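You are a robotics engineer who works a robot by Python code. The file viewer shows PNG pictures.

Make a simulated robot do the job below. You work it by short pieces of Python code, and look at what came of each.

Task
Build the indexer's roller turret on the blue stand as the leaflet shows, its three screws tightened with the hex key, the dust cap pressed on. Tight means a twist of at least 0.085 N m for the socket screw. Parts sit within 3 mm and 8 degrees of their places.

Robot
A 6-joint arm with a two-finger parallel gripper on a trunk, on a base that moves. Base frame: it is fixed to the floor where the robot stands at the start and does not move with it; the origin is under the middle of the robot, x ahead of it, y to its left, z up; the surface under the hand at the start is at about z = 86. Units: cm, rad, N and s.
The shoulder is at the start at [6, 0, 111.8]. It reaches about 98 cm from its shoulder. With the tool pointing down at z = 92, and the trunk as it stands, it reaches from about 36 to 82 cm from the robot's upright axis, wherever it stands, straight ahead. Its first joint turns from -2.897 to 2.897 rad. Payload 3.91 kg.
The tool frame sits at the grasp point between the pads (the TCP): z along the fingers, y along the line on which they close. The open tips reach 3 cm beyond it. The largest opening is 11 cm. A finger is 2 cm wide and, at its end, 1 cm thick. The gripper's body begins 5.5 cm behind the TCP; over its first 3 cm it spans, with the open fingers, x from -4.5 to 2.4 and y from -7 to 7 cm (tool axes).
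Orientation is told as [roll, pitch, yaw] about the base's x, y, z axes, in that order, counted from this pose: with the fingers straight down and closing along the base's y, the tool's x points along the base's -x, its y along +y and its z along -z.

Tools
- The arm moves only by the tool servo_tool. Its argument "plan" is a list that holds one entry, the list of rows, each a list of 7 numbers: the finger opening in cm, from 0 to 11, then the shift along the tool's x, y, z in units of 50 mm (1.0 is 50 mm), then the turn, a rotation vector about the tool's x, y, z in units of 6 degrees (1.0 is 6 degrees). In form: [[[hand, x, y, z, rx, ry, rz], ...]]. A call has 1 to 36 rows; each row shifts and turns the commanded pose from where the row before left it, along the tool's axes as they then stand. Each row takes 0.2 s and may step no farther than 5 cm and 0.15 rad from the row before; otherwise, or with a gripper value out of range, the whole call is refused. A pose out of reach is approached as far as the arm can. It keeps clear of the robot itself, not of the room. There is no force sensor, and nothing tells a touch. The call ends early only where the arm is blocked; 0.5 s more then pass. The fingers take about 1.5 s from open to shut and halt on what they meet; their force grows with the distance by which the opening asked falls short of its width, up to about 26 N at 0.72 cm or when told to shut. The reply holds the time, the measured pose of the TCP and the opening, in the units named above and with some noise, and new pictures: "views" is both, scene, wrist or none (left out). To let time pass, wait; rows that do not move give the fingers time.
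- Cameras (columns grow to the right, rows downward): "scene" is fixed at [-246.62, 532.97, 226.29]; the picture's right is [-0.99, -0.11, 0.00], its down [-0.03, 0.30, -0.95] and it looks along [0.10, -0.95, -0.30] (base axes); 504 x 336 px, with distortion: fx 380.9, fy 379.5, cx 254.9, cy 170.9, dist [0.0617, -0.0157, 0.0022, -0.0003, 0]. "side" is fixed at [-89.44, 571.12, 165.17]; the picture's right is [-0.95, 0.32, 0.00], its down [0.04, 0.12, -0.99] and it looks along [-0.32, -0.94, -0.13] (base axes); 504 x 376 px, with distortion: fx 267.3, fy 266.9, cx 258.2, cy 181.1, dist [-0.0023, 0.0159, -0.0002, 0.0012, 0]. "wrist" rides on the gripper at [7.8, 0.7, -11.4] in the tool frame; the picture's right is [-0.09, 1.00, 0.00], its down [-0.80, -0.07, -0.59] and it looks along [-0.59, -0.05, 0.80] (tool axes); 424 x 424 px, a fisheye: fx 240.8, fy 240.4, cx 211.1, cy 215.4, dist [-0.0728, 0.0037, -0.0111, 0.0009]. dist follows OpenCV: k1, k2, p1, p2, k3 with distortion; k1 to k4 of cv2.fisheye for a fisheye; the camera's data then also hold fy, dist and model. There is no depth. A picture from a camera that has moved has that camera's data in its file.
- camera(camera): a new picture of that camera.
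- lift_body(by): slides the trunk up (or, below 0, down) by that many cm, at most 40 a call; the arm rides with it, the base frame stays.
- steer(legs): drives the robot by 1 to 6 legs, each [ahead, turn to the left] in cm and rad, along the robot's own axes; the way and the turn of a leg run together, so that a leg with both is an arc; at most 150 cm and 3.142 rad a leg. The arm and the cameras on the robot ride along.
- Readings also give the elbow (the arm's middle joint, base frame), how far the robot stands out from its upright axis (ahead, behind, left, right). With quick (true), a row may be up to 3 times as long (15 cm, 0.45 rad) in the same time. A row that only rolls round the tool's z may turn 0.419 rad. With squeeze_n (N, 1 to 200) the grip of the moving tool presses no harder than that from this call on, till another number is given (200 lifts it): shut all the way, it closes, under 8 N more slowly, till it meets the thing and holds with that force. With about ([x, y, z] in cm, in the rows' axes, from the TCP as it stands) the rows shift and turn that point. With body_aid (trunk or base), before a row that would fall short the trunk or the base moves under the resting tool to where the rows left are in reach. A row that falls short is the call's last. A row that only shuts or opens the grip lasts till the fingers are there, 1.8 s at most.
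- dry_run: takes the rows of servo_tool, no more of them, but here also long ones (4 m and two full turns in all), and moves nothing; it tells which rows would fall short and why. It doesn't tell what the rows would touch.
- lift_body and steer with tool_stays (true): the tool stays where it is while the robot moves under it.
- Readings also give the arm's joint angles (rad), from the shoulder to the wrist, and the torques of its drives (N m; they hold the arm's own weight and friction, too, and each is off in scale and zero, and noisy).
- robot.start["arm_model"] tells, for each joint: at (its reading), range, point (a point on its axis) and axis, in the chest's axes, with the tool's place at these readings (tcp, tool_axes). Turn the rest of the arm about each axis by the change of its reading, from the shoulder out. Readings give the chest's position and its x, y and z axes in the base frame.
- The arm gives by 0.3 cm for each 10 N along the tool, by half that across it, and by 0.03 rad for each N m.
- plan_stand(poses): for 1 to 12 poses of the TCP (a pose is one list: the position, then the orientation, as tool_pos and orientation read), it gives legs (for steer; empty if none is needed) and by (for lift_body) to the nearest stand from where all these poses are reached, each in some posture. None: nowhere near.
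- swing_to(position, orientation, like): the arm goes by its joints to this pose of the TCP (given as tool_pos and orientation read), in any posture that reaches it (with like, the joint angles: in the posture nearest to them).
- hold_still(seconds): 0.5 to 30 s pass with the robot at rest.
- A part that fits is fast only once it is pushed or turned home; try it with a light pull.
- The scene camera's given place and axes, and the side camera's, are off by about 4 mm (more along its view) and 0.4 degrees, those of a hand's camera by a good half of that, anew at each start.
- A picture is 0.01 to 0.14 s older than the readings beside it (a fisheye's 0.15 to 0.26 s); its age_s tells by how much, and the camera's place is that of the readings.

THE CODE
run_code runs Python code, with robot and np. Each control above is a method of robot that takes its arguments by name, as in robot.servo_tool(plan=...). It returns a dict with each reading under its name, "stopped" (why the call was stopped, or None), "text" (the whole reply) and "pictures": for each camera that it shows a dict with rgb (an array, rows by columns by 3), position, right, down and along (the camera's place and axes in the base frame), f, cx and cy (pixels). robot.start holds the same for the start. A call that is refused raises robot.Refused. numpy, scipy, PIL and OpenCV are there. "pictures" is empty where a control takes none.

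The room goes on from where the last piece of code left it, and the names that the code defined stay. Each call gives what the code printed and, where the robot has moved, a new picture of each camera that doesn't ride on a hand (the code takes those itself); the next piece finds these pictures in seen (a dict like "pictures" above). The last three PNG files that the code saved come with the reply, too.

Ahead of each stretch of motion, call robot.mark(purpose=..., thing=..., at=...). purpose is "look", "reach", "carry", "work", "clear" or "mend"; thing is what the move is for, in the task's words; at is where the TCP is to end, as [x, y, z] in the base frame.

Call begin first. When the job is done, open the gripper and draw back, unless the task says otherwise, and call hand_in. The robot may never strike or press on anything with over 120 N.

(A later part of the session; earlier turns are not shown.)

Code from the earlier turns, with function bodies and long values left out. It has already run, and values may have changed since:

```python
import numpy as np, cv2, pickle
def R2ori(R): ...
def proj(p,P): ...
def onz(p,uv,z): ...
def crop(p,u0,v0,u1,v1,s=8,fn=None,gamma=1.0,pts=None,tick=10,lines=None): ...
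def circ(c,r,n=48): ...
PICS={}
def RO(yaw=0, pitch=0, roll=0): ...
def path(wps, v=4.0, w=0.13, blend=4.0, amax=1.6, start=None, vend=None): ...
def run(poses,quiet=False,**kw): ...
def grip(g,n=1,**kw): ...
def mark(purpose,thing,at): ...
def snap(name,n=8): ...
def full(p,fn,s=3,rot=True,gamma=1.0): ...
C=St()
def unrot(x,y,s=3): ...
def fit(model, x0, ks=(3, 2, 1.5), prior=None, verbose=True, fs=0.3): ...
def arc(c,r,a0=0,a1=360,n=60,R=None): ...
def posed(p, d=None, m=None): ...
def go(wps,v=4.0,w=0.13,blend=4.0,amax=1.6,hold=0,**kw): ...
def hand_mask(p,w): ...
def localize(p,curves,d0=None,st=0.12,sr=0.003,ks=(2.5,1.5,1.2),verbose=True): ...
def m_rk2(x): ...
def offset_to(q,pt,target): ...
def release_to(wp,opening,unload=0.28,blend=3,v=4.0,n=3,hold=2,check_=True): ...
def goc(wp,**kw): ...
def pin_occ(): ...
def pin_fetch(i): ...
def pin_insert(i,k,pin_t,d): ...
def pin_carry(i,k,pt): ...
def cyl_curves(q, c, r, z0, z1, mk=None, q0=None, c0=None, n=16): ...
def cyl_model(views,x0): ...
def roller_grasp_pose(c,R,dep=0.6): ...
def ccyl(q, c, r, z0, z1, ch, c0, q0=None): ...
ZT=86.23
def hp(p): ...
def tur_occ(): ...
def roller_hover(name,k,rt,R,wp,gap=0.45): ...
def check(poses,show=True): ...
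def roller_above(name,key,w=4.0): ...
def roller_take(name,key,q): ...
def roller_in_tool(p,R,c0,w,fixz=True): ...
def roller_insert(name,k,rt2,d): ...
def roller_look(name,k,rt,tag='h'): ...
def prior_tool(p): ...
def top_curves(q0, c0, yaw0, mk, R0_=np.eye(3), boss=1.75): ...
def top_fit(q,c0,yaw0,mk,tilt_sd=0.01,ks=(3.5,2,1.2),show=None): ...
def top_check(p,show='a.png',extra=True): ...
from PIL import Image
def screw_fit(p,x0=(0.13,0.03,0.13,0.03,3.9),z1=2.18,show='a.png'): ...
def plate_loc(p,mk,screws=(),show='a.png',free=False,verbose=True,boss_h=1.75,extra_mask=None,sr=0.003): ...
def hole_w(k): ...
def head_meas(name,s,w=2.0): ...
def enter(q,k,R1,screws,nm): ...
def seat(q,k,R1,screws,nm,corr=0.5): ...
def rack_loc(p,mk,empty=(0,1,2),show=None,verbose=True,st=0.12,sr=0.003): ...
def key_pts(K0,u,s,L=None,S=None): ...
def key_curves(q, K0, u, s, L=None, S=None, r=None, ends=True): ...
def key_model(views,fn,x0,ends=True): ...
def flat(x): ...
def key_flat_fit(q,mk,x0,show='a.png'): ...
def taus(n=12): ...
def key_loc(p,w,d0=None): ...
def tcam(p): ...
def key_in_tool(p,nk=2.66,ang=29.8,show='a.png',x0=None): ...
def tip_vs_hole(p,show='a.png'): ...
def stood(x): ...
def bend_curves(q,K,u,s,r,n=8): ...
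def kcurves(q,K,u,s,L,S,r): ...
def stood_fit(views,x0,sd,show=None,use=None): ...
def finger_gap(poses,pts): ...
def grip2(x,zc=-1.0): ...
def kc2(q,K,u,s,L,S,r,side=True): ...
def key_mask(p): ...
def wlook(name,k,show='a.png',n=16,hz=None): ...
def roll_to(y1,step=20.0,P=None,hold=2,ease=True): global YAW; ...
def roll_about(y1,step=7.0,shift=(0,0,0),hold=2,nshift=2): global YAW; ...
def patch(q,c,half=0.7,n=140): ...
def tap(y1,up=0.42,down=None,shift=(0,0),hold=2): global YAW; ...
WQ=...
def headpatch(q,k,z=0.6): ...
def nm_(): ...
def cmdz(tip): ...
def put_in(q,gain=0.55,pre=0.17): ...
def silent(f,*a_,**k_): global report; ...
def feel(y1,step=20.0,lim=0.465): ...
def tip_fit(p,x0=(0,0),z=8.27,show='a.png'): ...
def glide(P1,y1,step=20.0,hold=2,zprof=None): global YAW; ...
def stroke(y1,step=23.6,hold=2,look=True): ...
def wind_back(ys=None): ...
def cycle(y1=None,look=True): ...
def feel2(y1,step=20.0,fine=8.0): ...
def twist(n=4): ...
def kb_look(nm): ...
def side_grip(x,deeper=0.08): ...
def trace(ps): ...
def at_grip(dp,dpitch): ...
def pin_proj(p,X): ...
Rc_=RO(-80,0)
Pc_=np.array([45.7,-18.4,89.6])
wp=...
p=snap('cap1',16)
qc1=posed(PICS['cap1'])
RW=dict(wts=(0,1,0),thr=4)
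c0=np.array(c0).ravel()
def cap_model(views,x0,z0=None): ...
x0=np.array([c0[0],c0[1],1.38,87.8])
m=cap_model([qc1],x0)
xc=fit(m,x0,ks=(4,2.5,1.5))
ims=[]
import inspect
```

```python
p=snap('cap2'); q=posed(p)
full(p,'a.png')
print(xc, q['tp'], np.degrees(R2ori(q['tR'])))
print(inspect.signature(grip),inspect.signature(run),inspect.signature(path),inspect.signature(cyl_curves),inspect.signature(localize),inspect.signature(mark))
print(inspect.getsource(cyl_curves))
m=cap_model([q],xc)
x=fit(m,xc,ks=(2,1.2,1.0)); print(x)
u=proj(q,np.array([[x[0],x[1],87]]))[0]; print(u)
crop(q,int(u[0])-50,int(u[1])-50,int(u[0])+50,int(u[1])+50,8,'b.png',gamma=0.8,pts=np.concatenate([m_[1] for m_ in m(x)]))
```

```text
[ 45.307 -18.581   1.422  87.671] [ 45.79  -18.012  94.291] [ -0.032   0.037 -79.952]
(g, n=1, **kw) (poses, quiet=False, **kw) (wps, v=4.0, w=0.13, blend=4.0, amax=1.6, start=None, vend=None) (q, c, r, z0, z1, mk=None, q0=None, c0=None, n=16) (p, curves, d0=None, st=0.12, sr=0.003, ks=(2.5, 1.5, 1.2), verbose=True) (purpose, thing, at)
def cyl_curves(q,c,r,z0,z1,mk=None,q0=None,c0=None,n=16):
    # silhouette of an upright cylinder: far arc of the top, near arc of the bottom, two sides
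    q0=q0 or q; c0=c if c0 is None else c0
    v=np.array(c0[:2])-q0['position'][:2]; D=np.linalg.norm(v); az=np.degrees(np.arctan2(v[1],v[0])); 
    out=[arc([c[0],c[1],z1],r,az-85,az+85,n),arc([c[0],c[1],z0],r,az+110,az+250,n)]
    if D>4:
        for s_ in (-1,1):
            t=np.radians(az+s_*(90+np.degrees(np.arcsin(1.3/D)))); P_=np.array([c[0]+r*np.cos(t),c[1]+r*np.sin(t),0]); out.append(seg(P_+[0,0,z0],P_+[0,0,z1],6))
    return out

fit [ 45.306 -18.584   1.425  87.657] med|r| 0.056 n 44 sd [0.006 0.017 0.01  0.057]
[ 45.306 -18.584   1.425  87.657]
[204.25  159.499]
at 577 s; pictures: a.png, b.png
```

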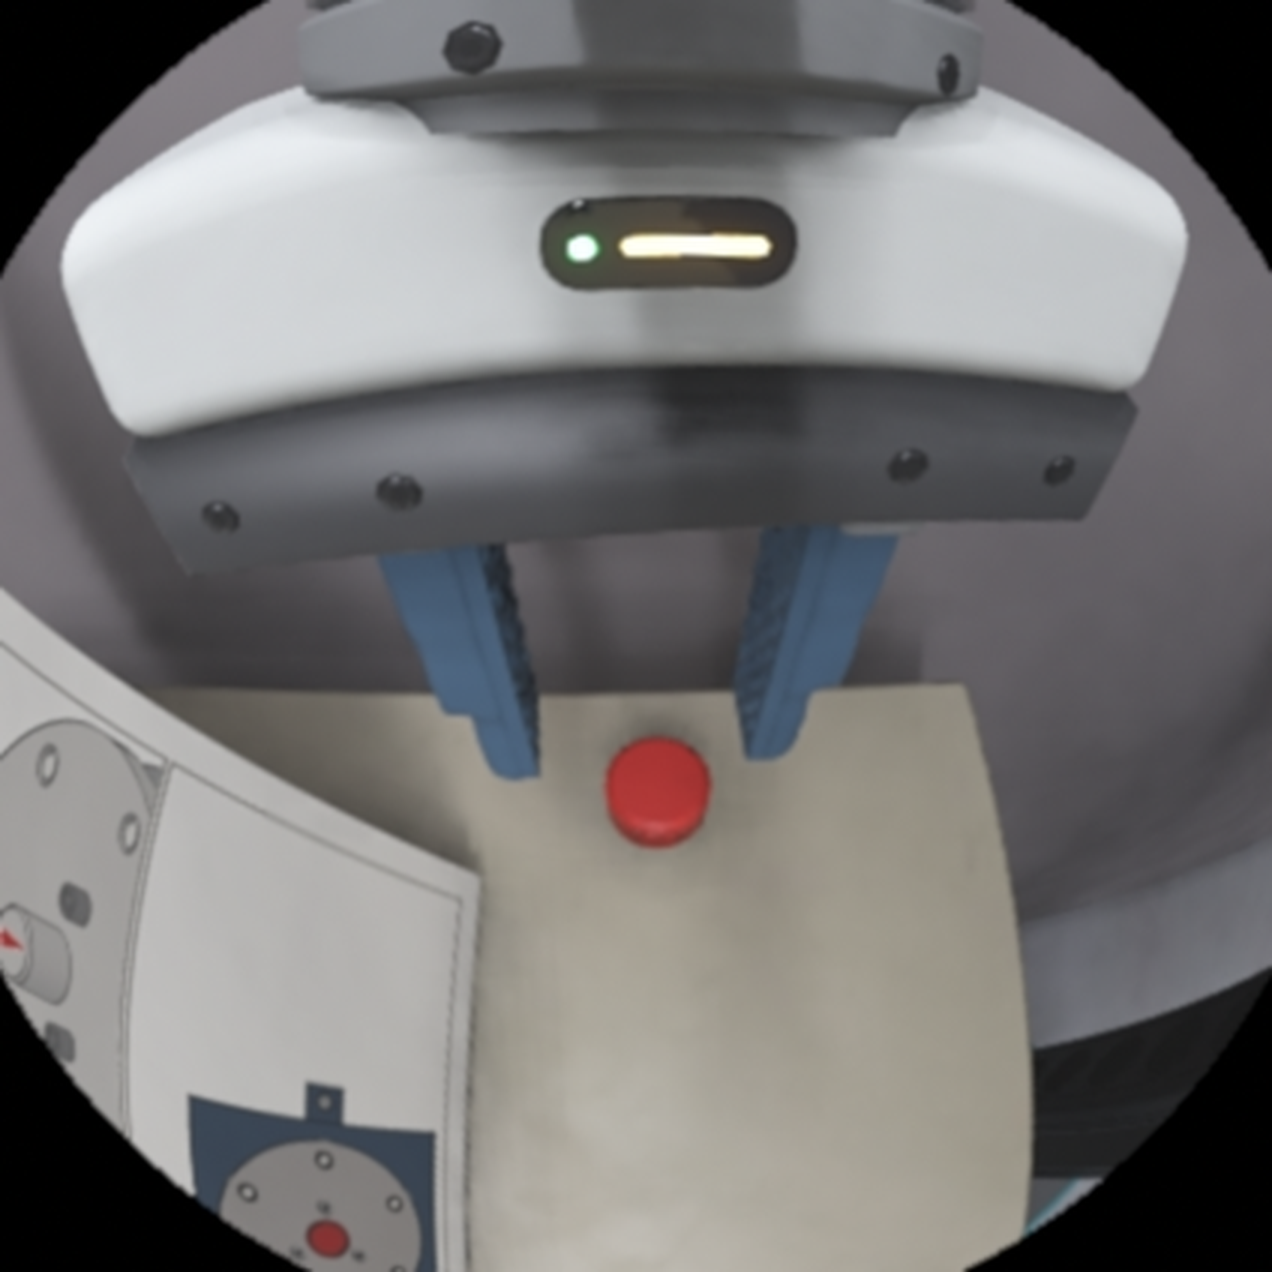

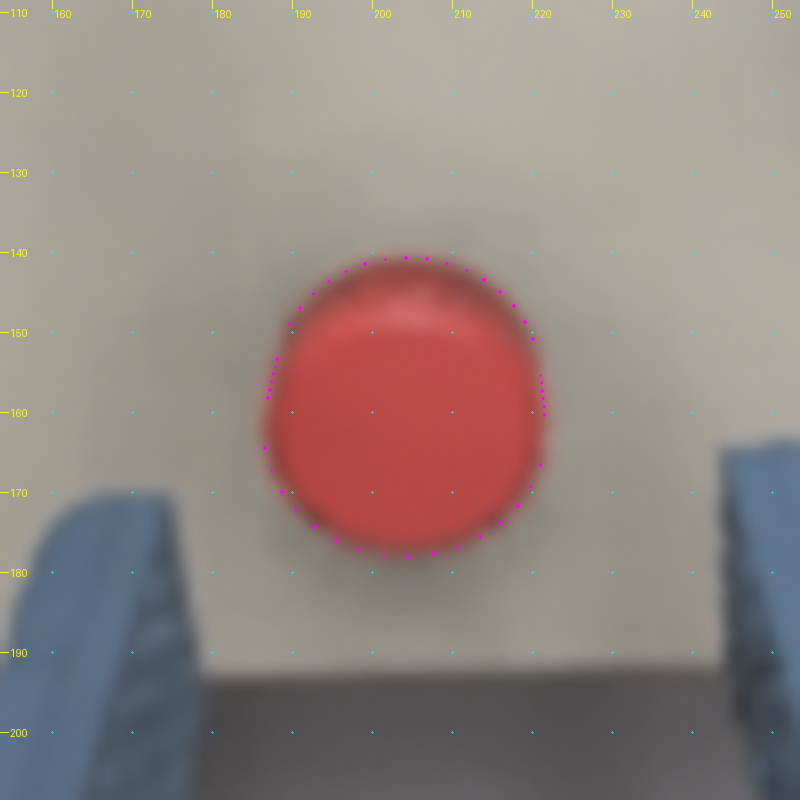

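```python
xc=x.copy()
d=offset_to(q,np.array([0,0,3.33]),[xc[0],xc[1],ZT]); print(d)
Pg=C.p+d; print(Pg)
mark('reach','dust cap',Pg)
r=goc([(Pg+[0,0,2.2],Rc_,4.2),(Pg,Rc_,3.9)],v=2.0,blend=1.5,hold=2)
p=snap('cap3'); q3=posed(p)
m=cap_model([q3],xc); x3=fit(m,xc,ks=(2,1.2,1.0)); print(x3,q3['tp'])
print('cap in tool',q3['tR'].T@(np.array([x3[0],x3[1],ZT])-q3['tp']))
u=proj(q3,np.array([[x3[0],x3[1],87]]))[0]
crop(q3,int(u[0])-70,int(u[1])-60,int(u[0])+70,int(u[1])+60,7,'b.png',gamma=0.8,pts=np.concatenate([m_[1] for m_ in m(x3)]))
```

```text
[-0.482 -0.573 -4.731]
[ 45.218 -18.673  89.469]
{'fore': 11.97, 'wrist': 5.91, 'body': 2.5, 'cam': 8.68, 'fing': 2.25, 'wall': 2.74, 'limit': 0.43, 'reach': -0.0, 'table': 0.41, 'dq': 0.04, 'q5min': 0.27} [ 1.52  0.75  0.    2.12 -0.    0.27  0.59]
t 578.7 pos [ 45.23 -18.47  89.53] err [0.012 0.203 0.061] rot err [0.003 0.001 0.004] ori [  0.    0.2 -79.8] w 3.95 stopped None
   q [1.52, 0.752, 0.0, 2.115, 0.005, 0.276, 0.581] tau [-0.75, -16.39, 0.22, -3.93, -0.03, 0.11, -0.01]
fit [ 45.345 -18.585   1.435  87.605] med|r| 0.082 n 44 sd [0.005 0.015 0.009 0.04 ]
[ 45.345 -18.585   1.435  87.605] [ 45.34  -18.576  89.539]
cap in tool [-0.015  0.006  3.309]
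at 579 s; pictures: scene, side, b.png
```

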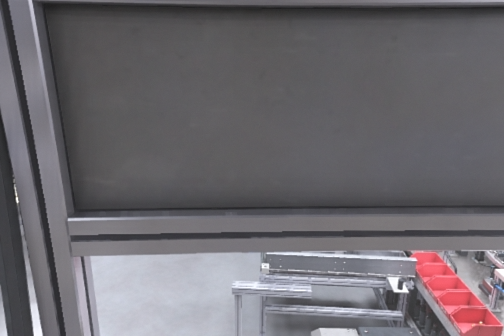

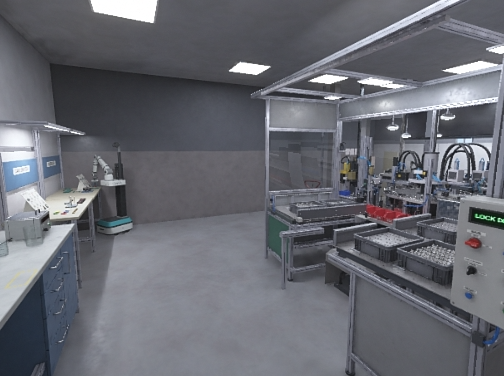

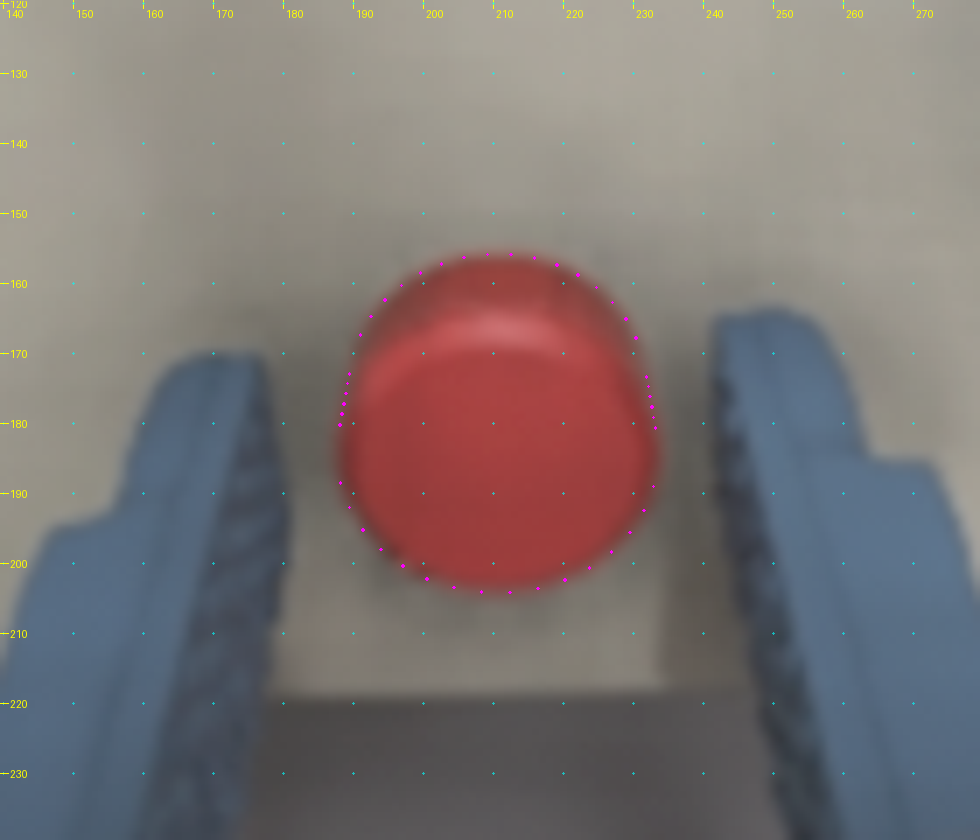

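```python
r=grip(1.9,3,squeeze_n=200)
p=snap('cap4'); q4=posed(p); w=C.r['gripper_width']; print(w)
tc=tcam(p)
u=proj(q4,np.array([[x3[0],x3[1],87]]))[0]
crop(q4,int(u[0])-70,int(u[1])-60,int(u[0])+70,int(u[1])+60,7,'b.png',gamma=0.8,pts=np.concatenate([m_[1] for m_ in cap_model([q4],x3)(x3)]))
```

```text
t 579.9 pos [ 45.23 -18.48  89.52] err [0.012 0.193 0.051] rot err [0.003 0.001 0.004] ori [  0.    0.2 -79.8] w 2.81 stopped None
   q [1.52, 0.752, 0.0, 2.115, 0.005, 0.276, 0.581] tau [-0.78, -16.51, 0.89, -4.4, 0.02, 0.19, -0.03]
2.81
at 580 s; pictures: scene, side, b.png
```

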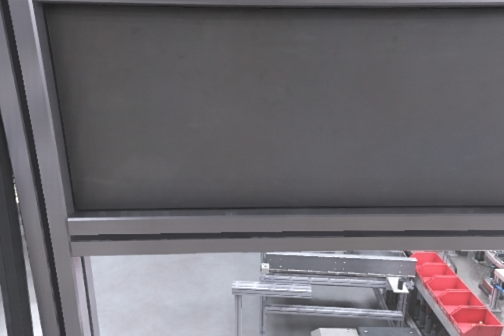

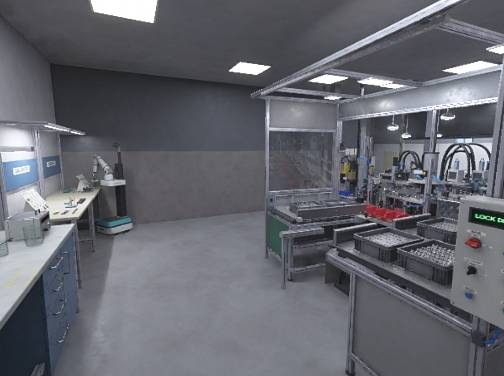

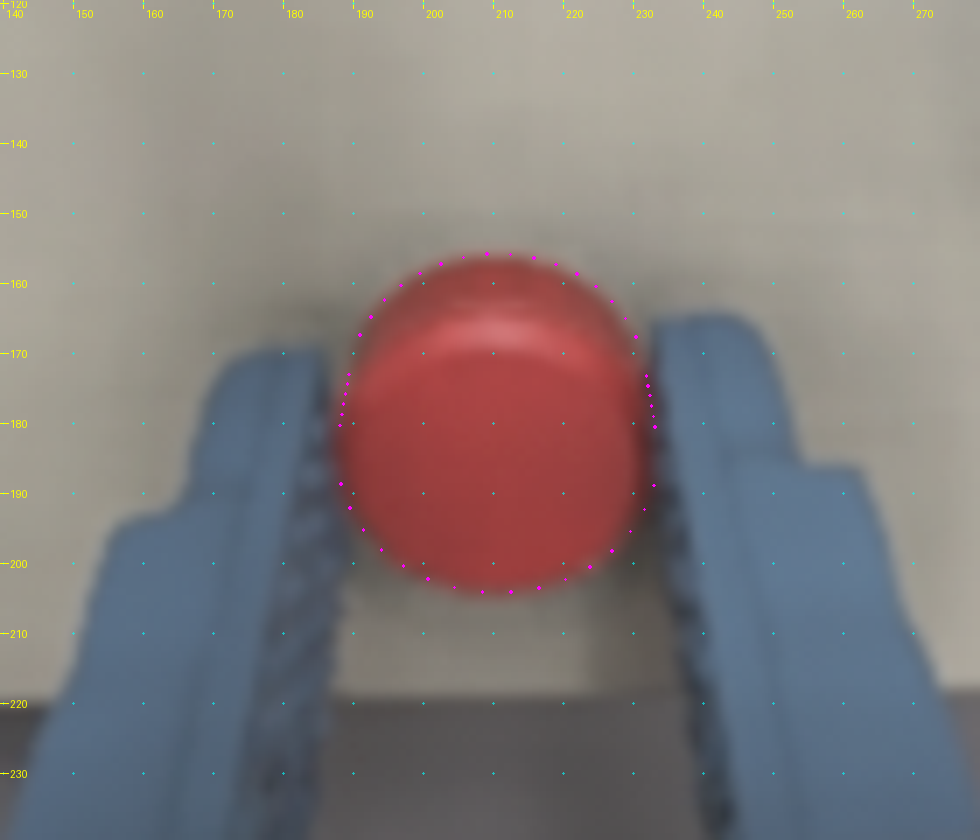

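```python
g=1.9
Rb=RO(-84,0)
Pb=np.array([44.16,39.0,100.2])
wps=[(C.p+[0,0,3.0],Rc_,g),(np.array([44.5,-7,97.0]),RO(-81,0),g),(np.array([47.0,8,99.0]),RO(-82,0),g),(np.array([45.3,29,100.8]),Rb,g),(Pb,Rb,g)]
ps=path(wps,v=4.0,blend=4.0); w=check(ps); print(len(ps))
print(np.array([p_[0] for p_ in ps]).round(1))
```

```text
{'fore': 12.5, 'wrist': 6.42, 'body': 3.03, 'cam': 9.21, 'fing': 3.45, 'wall': 2.74, 'limit': 0.06, 'reach': -0.0, 'table': 1.48, 'dq': 0.13, 'q5min': 0.27} [-0.02  0.43  0.    2.28  0.    0.43  2.2 ]
18
[[ 45.2 -18.7  90.5]
 [ 45.2 -18.   92.7]
 [ 45.  -14.4  94.1]
 [ 44.7 -10.8  95.5]
 [ 44.7  -7.1  96.7]
 [ 45.1  -3.3  97.5]
 [ 45.8   0.6  98. ]
 [ 46.4   4.4  98.5]
 [ 46.8   8.3  99. ]
 [ 46.7  12.2  99.4]
 [ 46.3  16.1  99.7]
 [ 46.   20.  100. ]
 [ 45.7  23.9 100.4]
 [ 45.4  27.8 100.6]
 [ 45.   31.8 100.6]
 [ 44.6  35.5 100.4]
 [ 44.3  38.  100.3]
 [ 44.2  39.  100.2]]
at 580 s; pictures: none, as the robot has not moved
```

```python
wps=[(C.p+[0,0,3.0],Rc_,g),(np.array([45.2,-7,97.0]),RO(-81,0),g),(np.array([47.8,8,99.0]),RO(-82,0),g),(np.array([45.5,29,100.8]),Rb,g),(Pb,Rb,g)]
mark('carry','dust cap',[44.16,39.62,98.5])
r=goc(wps,v=4.0,blend=4.0,hold=3)
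p=snap('cap5'); w=C.r['gripper_width']; tc=tcam(p)
full(p,'c.png')
mk=hand_mask(p,w)
# mask the cap
pts=np.concatenate([circ([0,0,z],1.55) for z in (1.8,3.4)])
mm=mk.astype(np.uint8); cv2.fillConvexPoly(mm,cv2.convexHull(proj(tc,pts).round().astype(np.int32)),0); mk5=mm.astype(bool)
q5=plate_loc(p,mk5,screws=(0,1,2))
```

```text
{'fore': 12.5, 'wrist': 6.42, 'body': 3.0, 'cam': 9.21, 'fing': 3.45, 'wall': 2.74, 'limit': 0.08, 'reach': -0.0, 'table': 1.48, 'dq': 0.13, 'q5min': 0.28} [-0.02  0.43  0.    2.28  0.    0.43  2.2 ]
t 584.2 pos [ 43.91  39.12 100.06] err [-0.25  0.12 -0.14] rot err [ 0.003 -0.002  0.005] ori [  0.1   0.2 -83.7] w 2.81 stopped None
   q [-0.023, 0.435, 0.0, 2.283, -0.002, 0.422, 2.197] tau [-0.56, -13.04, -0.11, -6.12, -0.06, 0.13, -0.03]
fit [-0.07   0.027 -0.053  0.001 -0.003  0.     6.792  0.555  0.29   0.009  0.019 -0.002 -0.004  0.   ] med|r| 0.093 n 167 sd [0.04  0.028 0.021 0.002 0.003 0.001 0.009 0.005 0.03  0.02  0.016 0.018 0.077 0.002]
tool [ 44.103  39.111 100.101] tool-cmd [-0.057  0.111 -0.099] ori [  0.27   0.07 -83.79] plate [44.267 39.781 93.818] 36.12
at 584 s; pictures: scene, side, c.png, a.png
```

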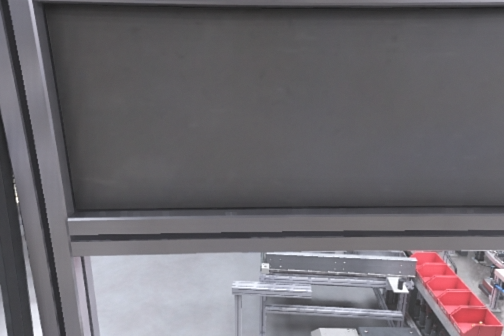

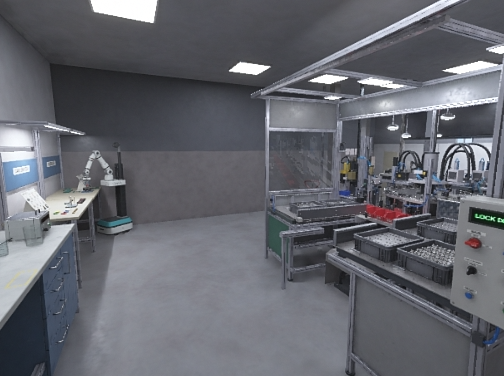

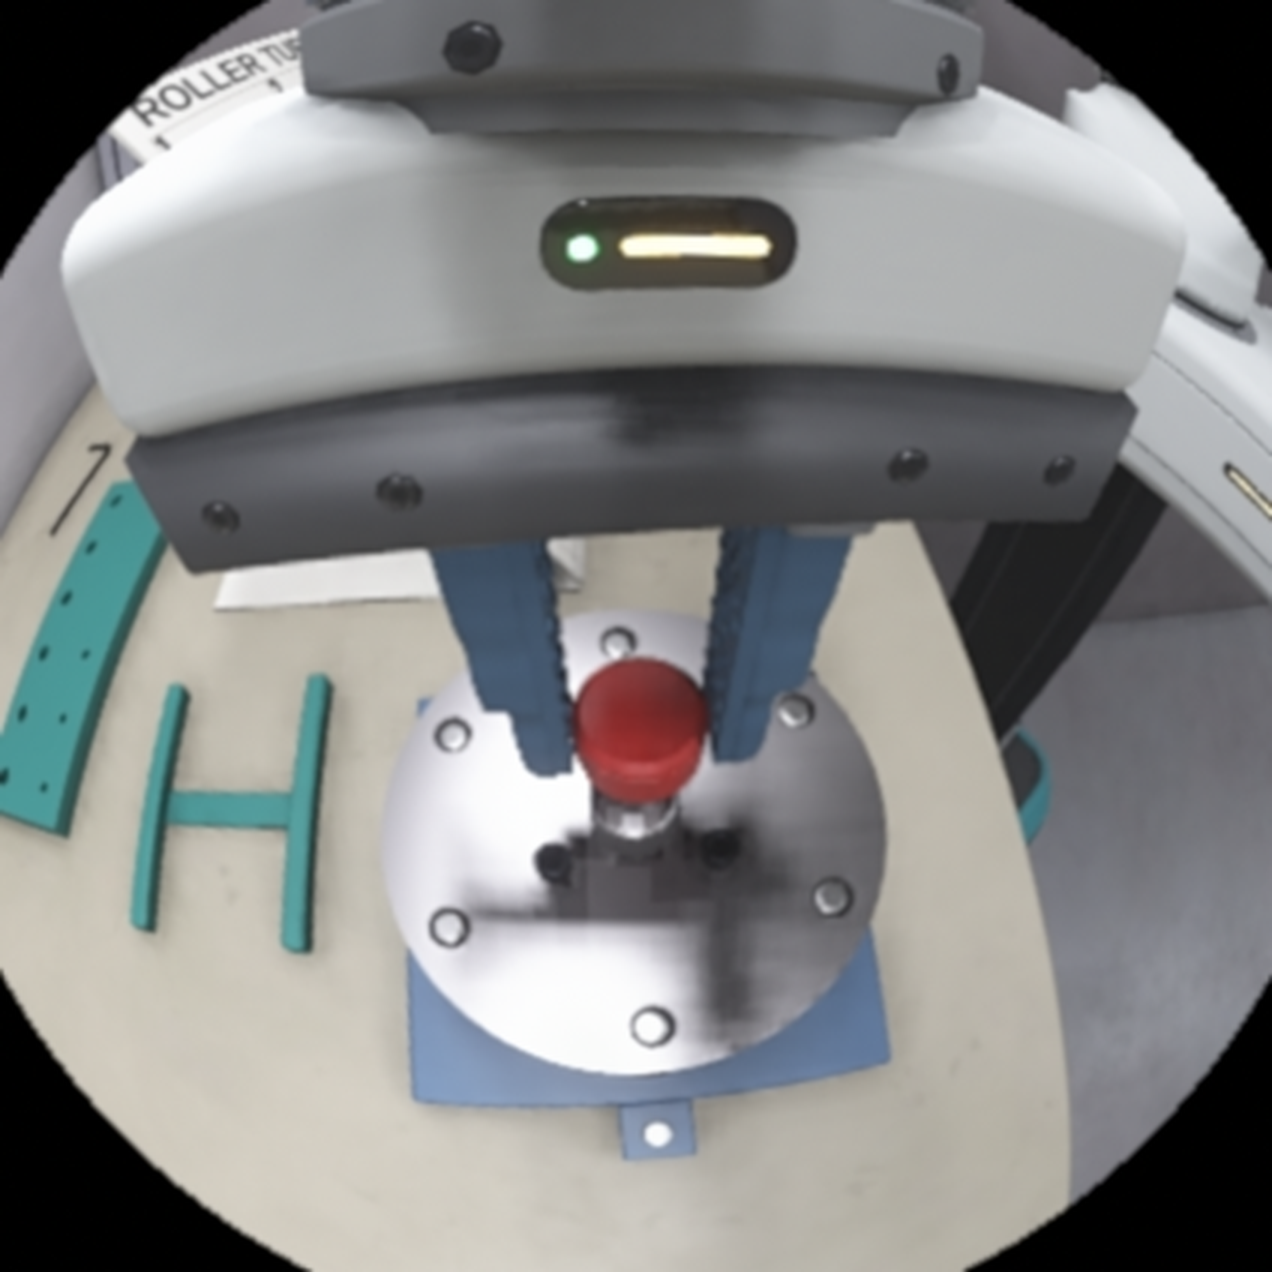

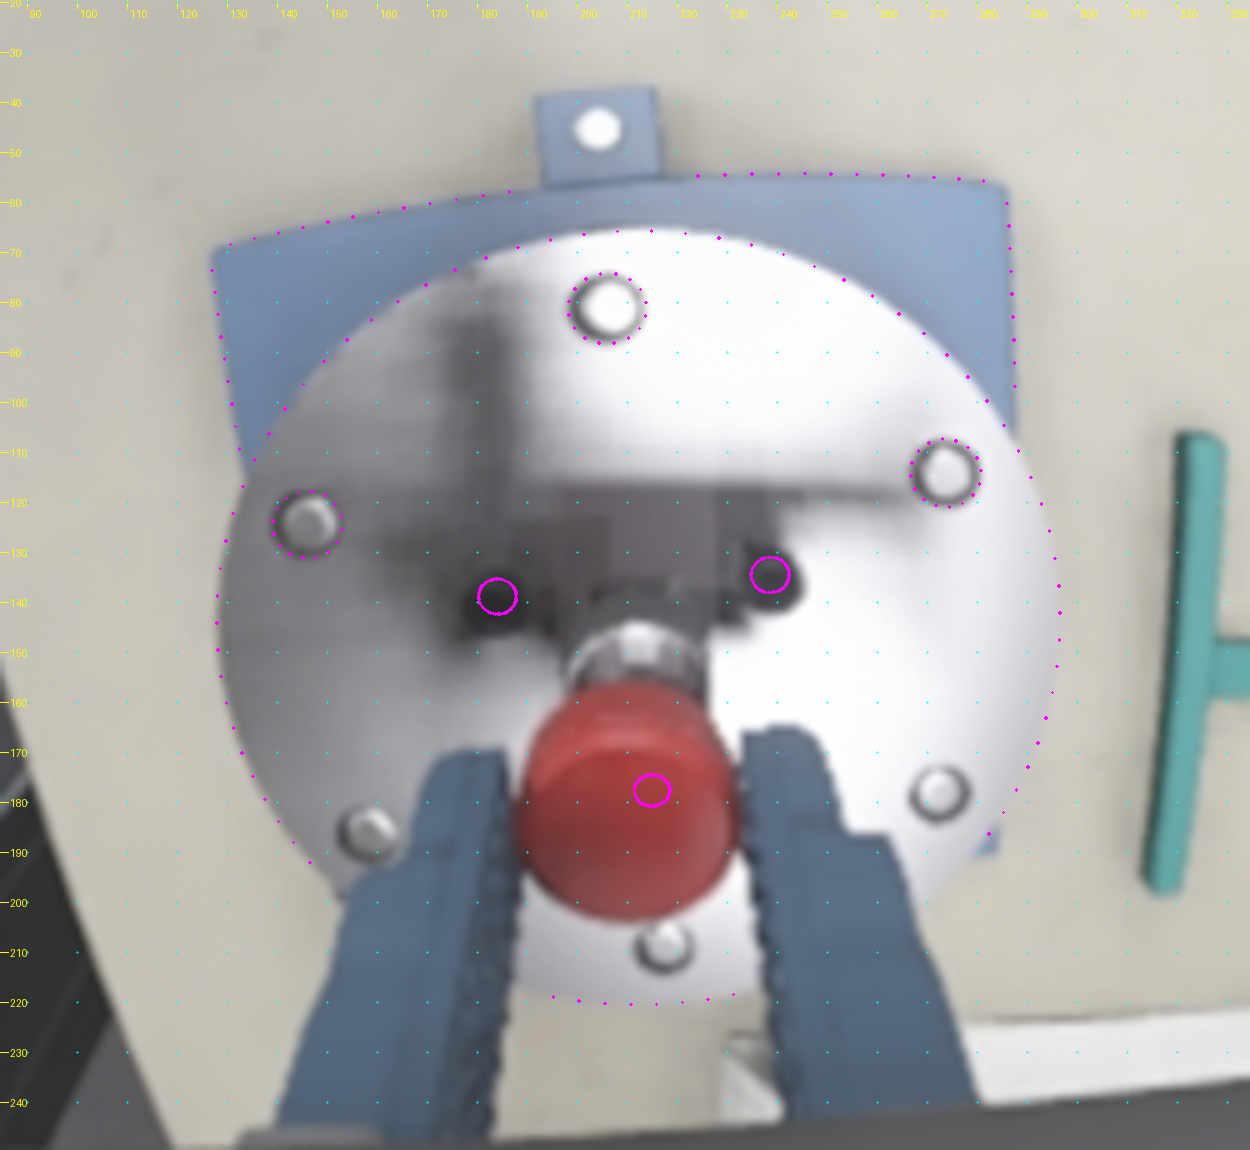

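```python
print(RW)
def cap_tool(p,x0=(0,0,3.31),r=1.43,h=1.38,show=None,free_z=False):
    tc=tcam(p); cam=tc['position']; az=np.degrees(np.arctan2(cam[1],cam[0]))
    def m(x):
        zr=x[2] if free_z else x0[2]
        A,B=arc([x[0],x[1],zr],r,az-72,az+72,20); A2,B2=arc([x[0],x[1],zr-h],r,az+180-65,az+180+65,20)
        return [(tc,A,B,RW),(tc,A2,B2,RW)]
    x=fit(m,np.array(x0,float),ks=(2,1.2,1.0),prior=lambda x:np.array([0.3*(x[2]-x0[2])/0.3]))
    if show: crop(tc,165,125,255,215,10,show,gamma=0.8,pts=np.concatenate([m_[1] for m_ in m(x)]))
    return x
for n in ['cap3','cap4','cap5']: ct=cap_tool(PICS[n],show='b.png' if n=='cap5' else None)
crop(q5,165,115,255,205,10,'c.png',gamma=0.8,pts=np.concatenate([circ(q5['c'],1.08),circ(q5['c']+[0,0,1.6],1.0)]))
```

```text
{'wts': (0, 1, 0), 'thr': 4}
fit [-0.013  0.011  3.31 ] med|r| 0.098 n 41 sd [0.005 0.007 0.3  ]
fit [-0.03  -0.024  3.31 ] med|r| 0.11 n 38 sd [0.006 0.008 0.3  ]
fit [-0.02  -0.022  3.31 ] med|r| 0.183 n 36 sd [0.008 0.01  0.3  ]
at 584 s; pictures: b.png, c.png
```

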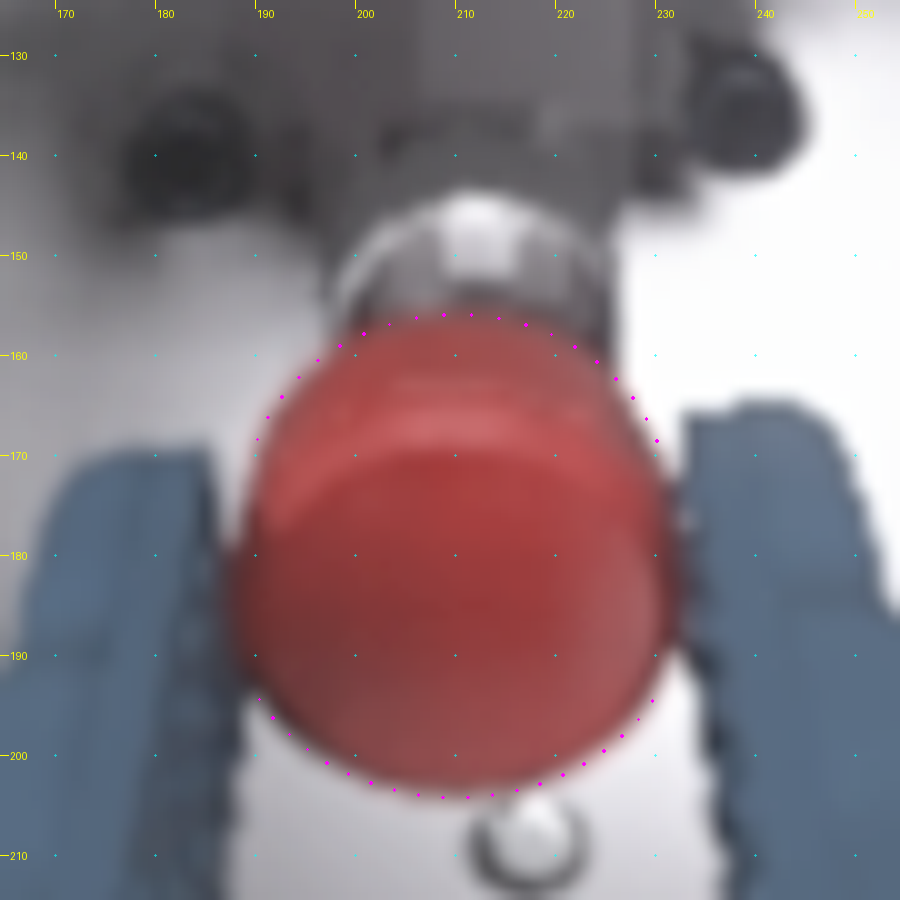

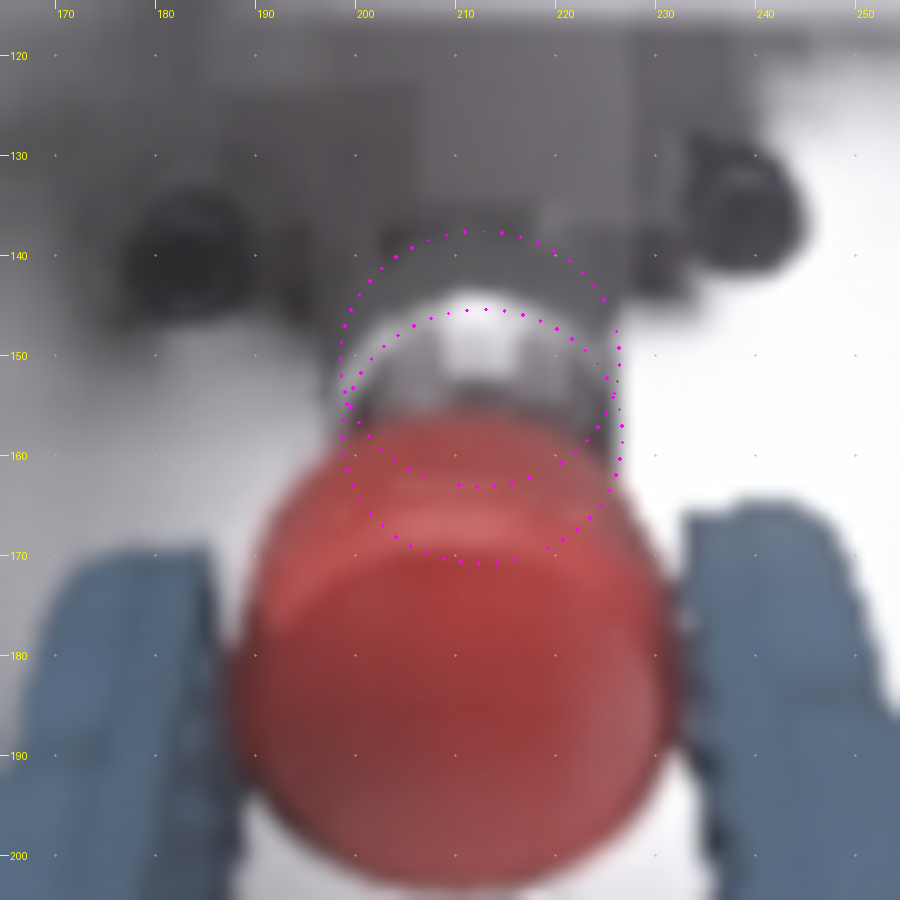

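```python
CT=np.array([-0.02,-0.022,3.31])
d=offset_to(q5,CT,q5['c']+[0,0,2.0]); print(d)
P1=C.p+d-[0.04,0.02,0.05]
mark('carry','dust cap',P1)
r=goc([(P1,Rb,g)],v=0.7,hold=3)
def cap_look(name,show='a.png'):
    p=snap(name); w=C.r['gripper_width']; tc=tcam(p); mm=hand_mask(p,w).astype(np.uint8)
    pts=np.concatenate([circ([0,0,z],1.55) for z in (1.0,3.4)])
    cv2.fillConvexPoly(mm,cv2.convexHull(proj(tc,pts).round().astype(np.int32)),0)
    q=plate_loc(p,mm.astype(bool),screws=(0,1,2),show=None)
    ct=cap_tool(p)
    rim=q['tp']+q['tR']@CT
    print('rim (nominal grip) - plate centre',(rim-q['c']).round(3),' cap in tool',ct.round(3))
    if show: crop(q,155,115,265,215,10,show,gamma=0.8,pts=np.concatenate([circ(q['c'],1.08),circ(rim,1.43)]))
    return q
q6=cap_look('cap6')
```

```text
[ 0.169  0.687 -0.973]
{'fore': 18.18, 'wrist': 13.52, 'body': 9.9, 'cam': 19.82, 'fing': 13.17, 'wall': 41.77, 'limit': 0.29, 'reach': -0.0, 'table': 10.12, 'dq': 0.02, 'q5min': 0.41} [-0.03  0.46  0.    2.27  0.    0.41  2.21]
t 585.3 pos [44.14 39.8  99.07] err [-0.149  0.133 -0.107] rot err [ 0.003 -0.004  0.005] ori [  0.2   0.2 -83.7] w 2.81 stopped None
   q [-0.033, 0.466, 0.0, 2.267, -0.002, 0.407, 2.208] tau [-0.7, -13.63, 0.45, -5.75, 0.0, 0.2, -0.02]
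fit [-0.004  0.028 -0.025  0.001 -0.003  0.001  6.787  0.554  0.29   0.009  0.019 -0.001 -0.025  0.   ] med|r| 0.097 n 175 sd [0.031 0.024 0.018 0.002 0.002 0.001 0.008 0.005 0.03  0.018 0.016 0.018 0.074 0.002]
tool [44.307 39.816 99.189] tool-cmd [0.019 0.149 0.012] ori [  0.33   0.1  -83.78] plate [44.267 39.781 93.819] 36.1
fit [-0.026 -0.032  3.31 ] med|r| 0.174 n 37 sd [0.007 0.009 0.3  ]
rim (nominal grip) - plate centre [0.039 0.021 2.06 ]  cap in tool [-0.026 -0.032  3.31 ]
at 585 s; pictures: scene, side, a.png
```

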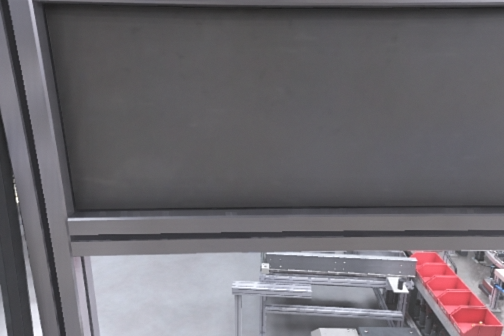

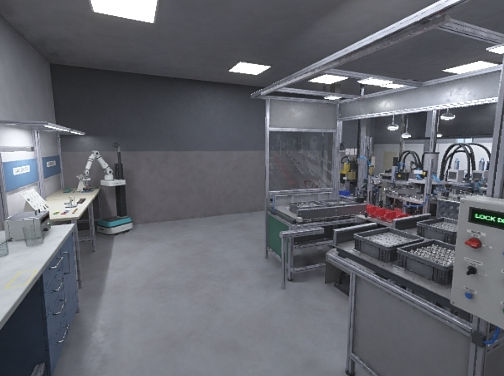

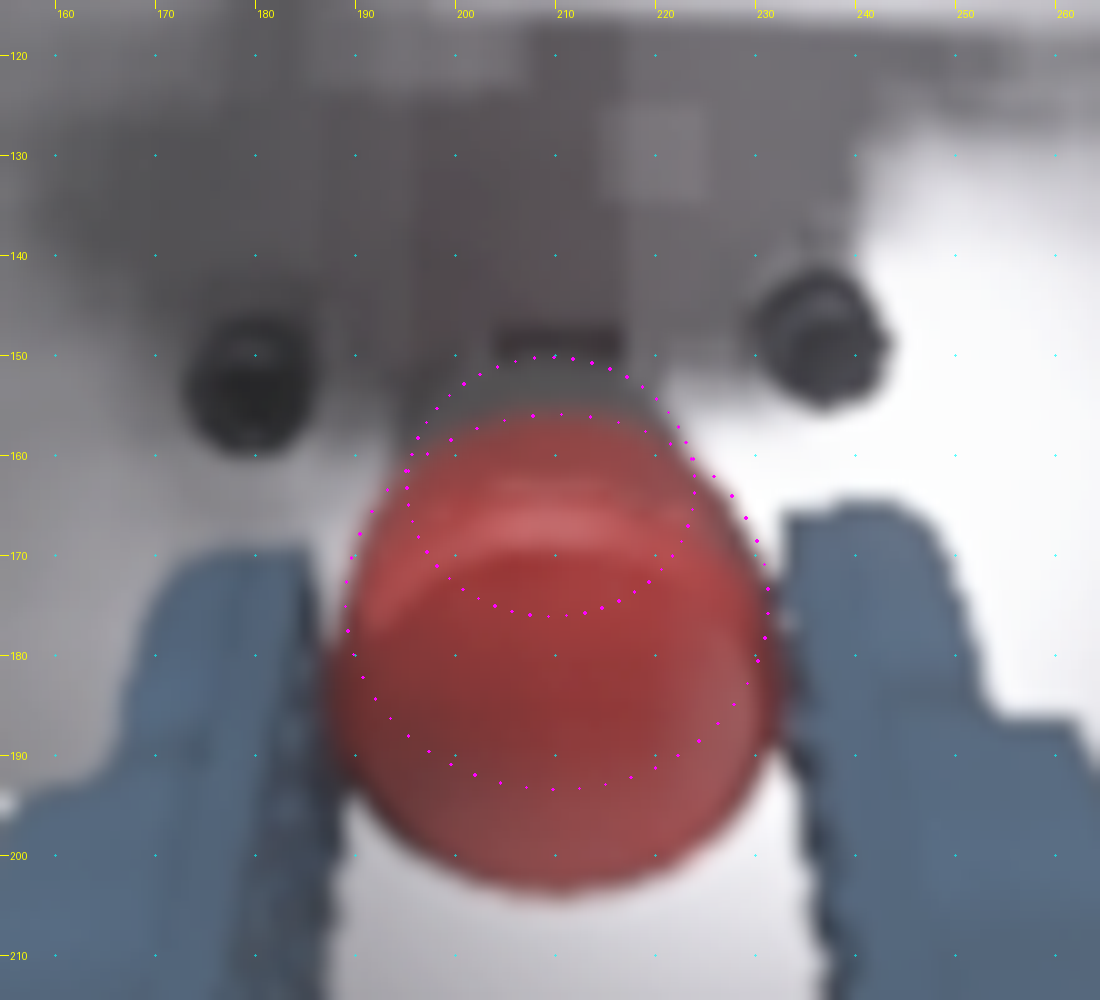

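```python
tau0=np.array(C.r['joint torques']); 
P2=C.p+[-0.025,-0.015,-1.3]
mark('work','dust cap',P2+[0,0,-0.8])
r=goc([(P2,Rb,g)],v=0.3,hold=3)
q7=cap_look('cap7')
```

```text
{'fore': 17.69, 'wrist': 13.13, 'body': 9.82, 'cam': 19.48, 'fing': 13.16, 'wall': 41.78, 'limit': 0.3, 'reach': -0.0, 'table': 8.82, 'dq': 0.01, 'q5min': 0.38} [-0.03  0.49  0.    2.27  0.    0.38  2.21]
t 587.0 pos [43.98 39.77 97.84] err [-0.284  0.118 -0.037] rot err [ 0.003 -0.004  0.005] ori [  0.2   0.2 -83.7] w 2.81 stopped None
   q [-0.033, 0.497, 0.0, 2.271, -0.002, 0.372, 2.208] tau [-0.46, -13.26, 0.3, -5.01, 0.09, 0.2, -0.13]
fit [-0.071  0.059 -0.068  0.001 -0.003 -0.     6.778  0.551  0.29   0.012  0.03   0.002 -0.008  0.   ] med|r| 0.097 n 173 sd [0.03  0.021 0.017 0.002 0.002 0.001 0.008 0.004 0.03  0.019 0.016 0.017 0.069 0.002]
tool [44.199 39.786 97.829] tool-cmd [-0.064  0.134 -0.049] ori [  0.27   0.05 -83.8 ] plate [44.27  39.792 93.822] 36.11
fit [-0.019 -0.024  3.31 ] med|r| 0.146 n 30 sd [0.008 0.01  0.3  ]
rim (nominal grip) - plate centre [-0.076 -0.024  0.697]  cap in tool [-0.019 -0.024  3.31 ]
at 587 s; pictures: scene, side, a.png
```

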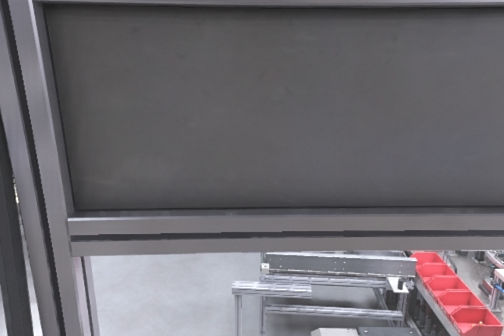

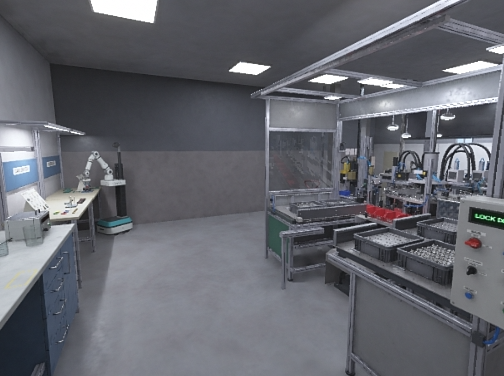

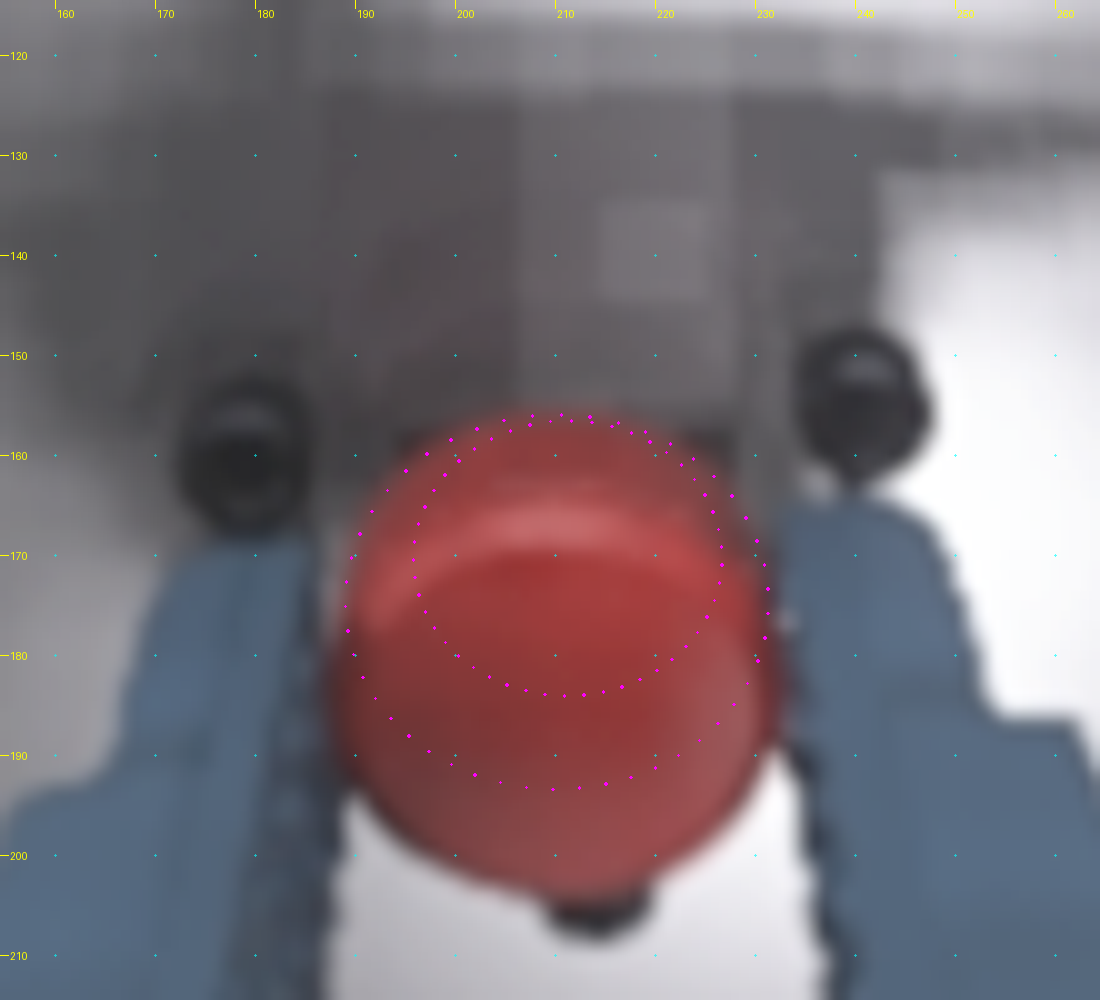

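```python
P3=C.p+[0.05,0.01,-0.8]
r=goc([(P3,Rb,g)],v=0.25,hold=3)
q8=cap_look('cap8')
```

```text
{'fore': 17.35, 'wrist': 12.86, 'body': 9.69, 'cam': 19.22, 'fing': 13.05, 'wall': 41.75, 'limit': 0.3, 'reach': -0.0, 'table': 8.02, 'dq': 0.01, 'q5min': 0.36} [-0.03  0.52  0.    2.27  0.    0.36  2.21]
t 588.5 pos [44.14 39.7  97.44] err [-0.174  0.038  0.363] rot err [ 0.002 -0.005  0.007] ori [  0.3   0.1 -83.6] w 2.81 stopped None
   q [-0.033, 0.51, 0.0, 2.269, -0.002, 0.361, 2.206] tau [-1.38, -11.46, -0.07, -3.61, 0.12, -0.19, -0.03]
fit [-0.09   0.039  0.16   0.001 -0.003 -0.     6.784  0.555  0.29   0.005  0.03  -0.006  0.021  0.   ] med|r| 0.092 n 153 sd [0.026 0.027 0.02  0.003 0.002 0.001 0.009 0.005 0.03  0.016 0.019 0.019 0.074 0.002]
tool [44.244 39.748 97.431] tool-cmd [-0.07   0.087  0.354] ori [  0.32   0.07 -83.79] plate [44.263 39.792 93.814] 36.14
fit [-0.032 -0.014  3.31 ] med|r| 0.26 n 31 sd [0.01  0.012 0.3  ]
rim (nominal grip) - plate centre [-0.021 -0.059  0.307]  cap in tool [-0.032 -0.014  3.31 ]
at 589 s; pictures: scene, side, a.png
```

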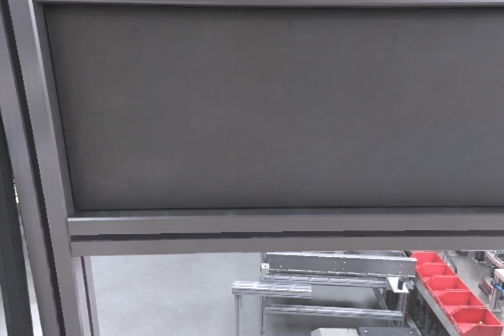

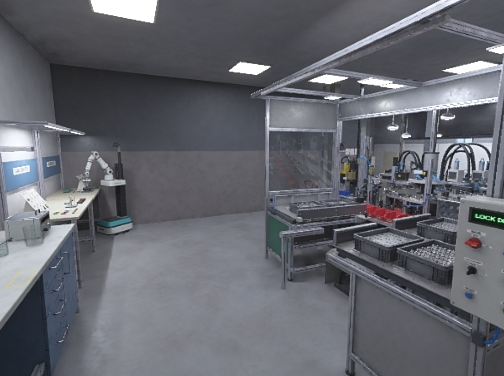

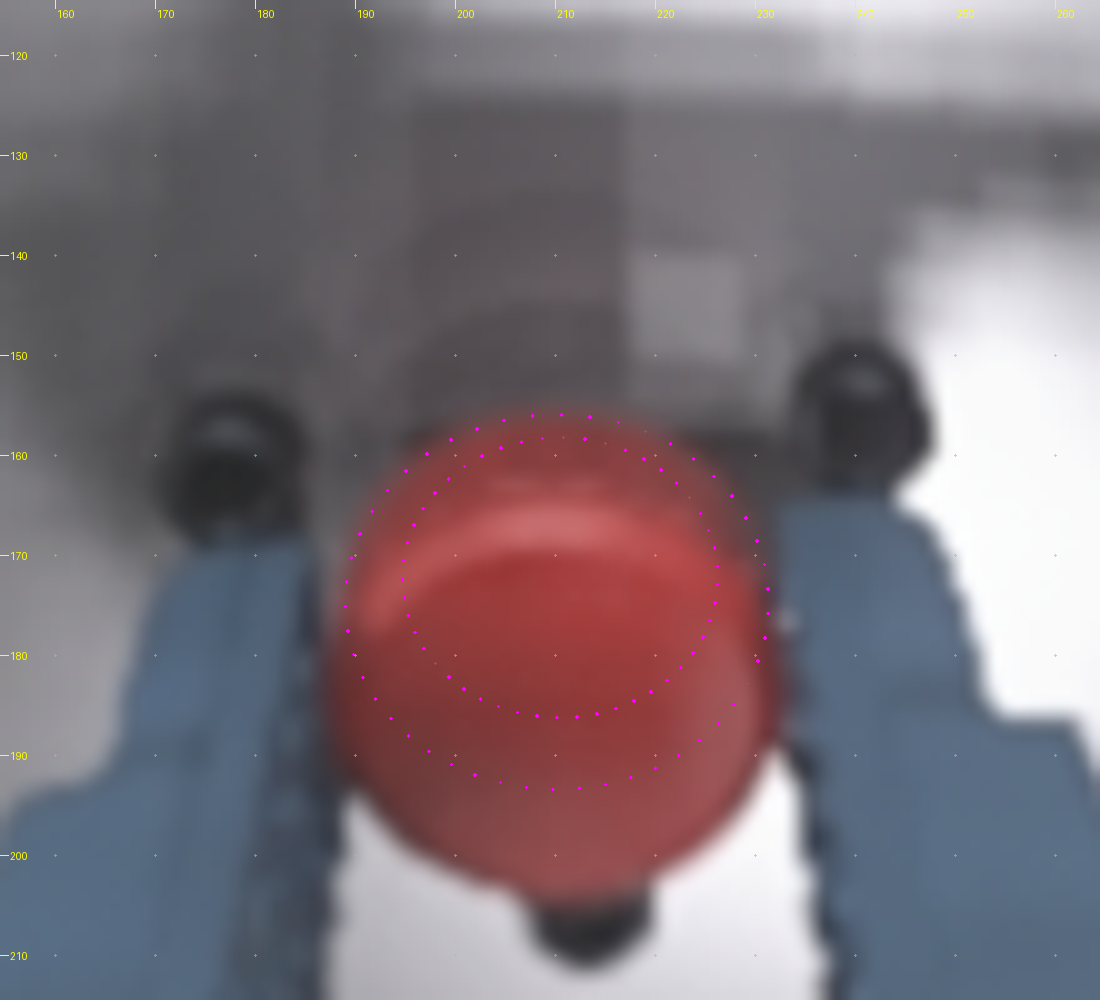

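```python
P4=C.p+[0.0,0.02,-0.5]
r=goc([(P4,Rb,g)],v=0.25,hold=3)
q9=cap_look('cap9')
```

```text
{'fore': 17.18, 'wrist': 12.72, 'body': 9.64, 'cam': 19.1, 'fing': 13.01, 'wall': 41.74, 'limit': 0.3, 'reach': -0.0, 'table': 7.52, 'dq': 0.01, 'q5min': 0.35} [-0.03  0.53  0.    2.26  0.    0.35  2.21]
t 589.8 pos [44.12 39.74 97.13] err [-0.194  0.058  0.553] rot err [ 0.002 -0.005  0.007] ori [  0.3   0.1 -83.6] w 2.81 stopped None
   q [-0.035, 0.517, 0.0, 2.267, -0.005, 0.354, 2.211] tau [-1.7, -9.47, 0.21, -3.97, 0.17, -0.25, -0.03]
fit [-0.081  0.068  0.276  0.    -0.003  0.     6.78   0.554  0.29   0.006  0.041 -0.003  0.035  0.   ] med|r| 0.088 n 152 sd [0.025 0.024 0.019 0.002 0.002 0.001 0.008 0.004 0.03  0.016 0.017 0.017 0.079 0.002]
tool [44.244 39.807 97.173] tool-cmd [-0.07   0.125  0.596] ori [  0.36  -0.04 -83.73] plate [44.264 39.803 93.817] 36.16
fit [-0.019 -0.105  3.31 ] med|r| 0.337 n 14 sd [0.018 0.015 0.3  ]
rim (nominal grip) - plate centre [-0.019 -0.018  0.046]  cap in tool [-0.019 -0.105  3.31 ]
at 590 s; pictures: scene, side, a.png
```

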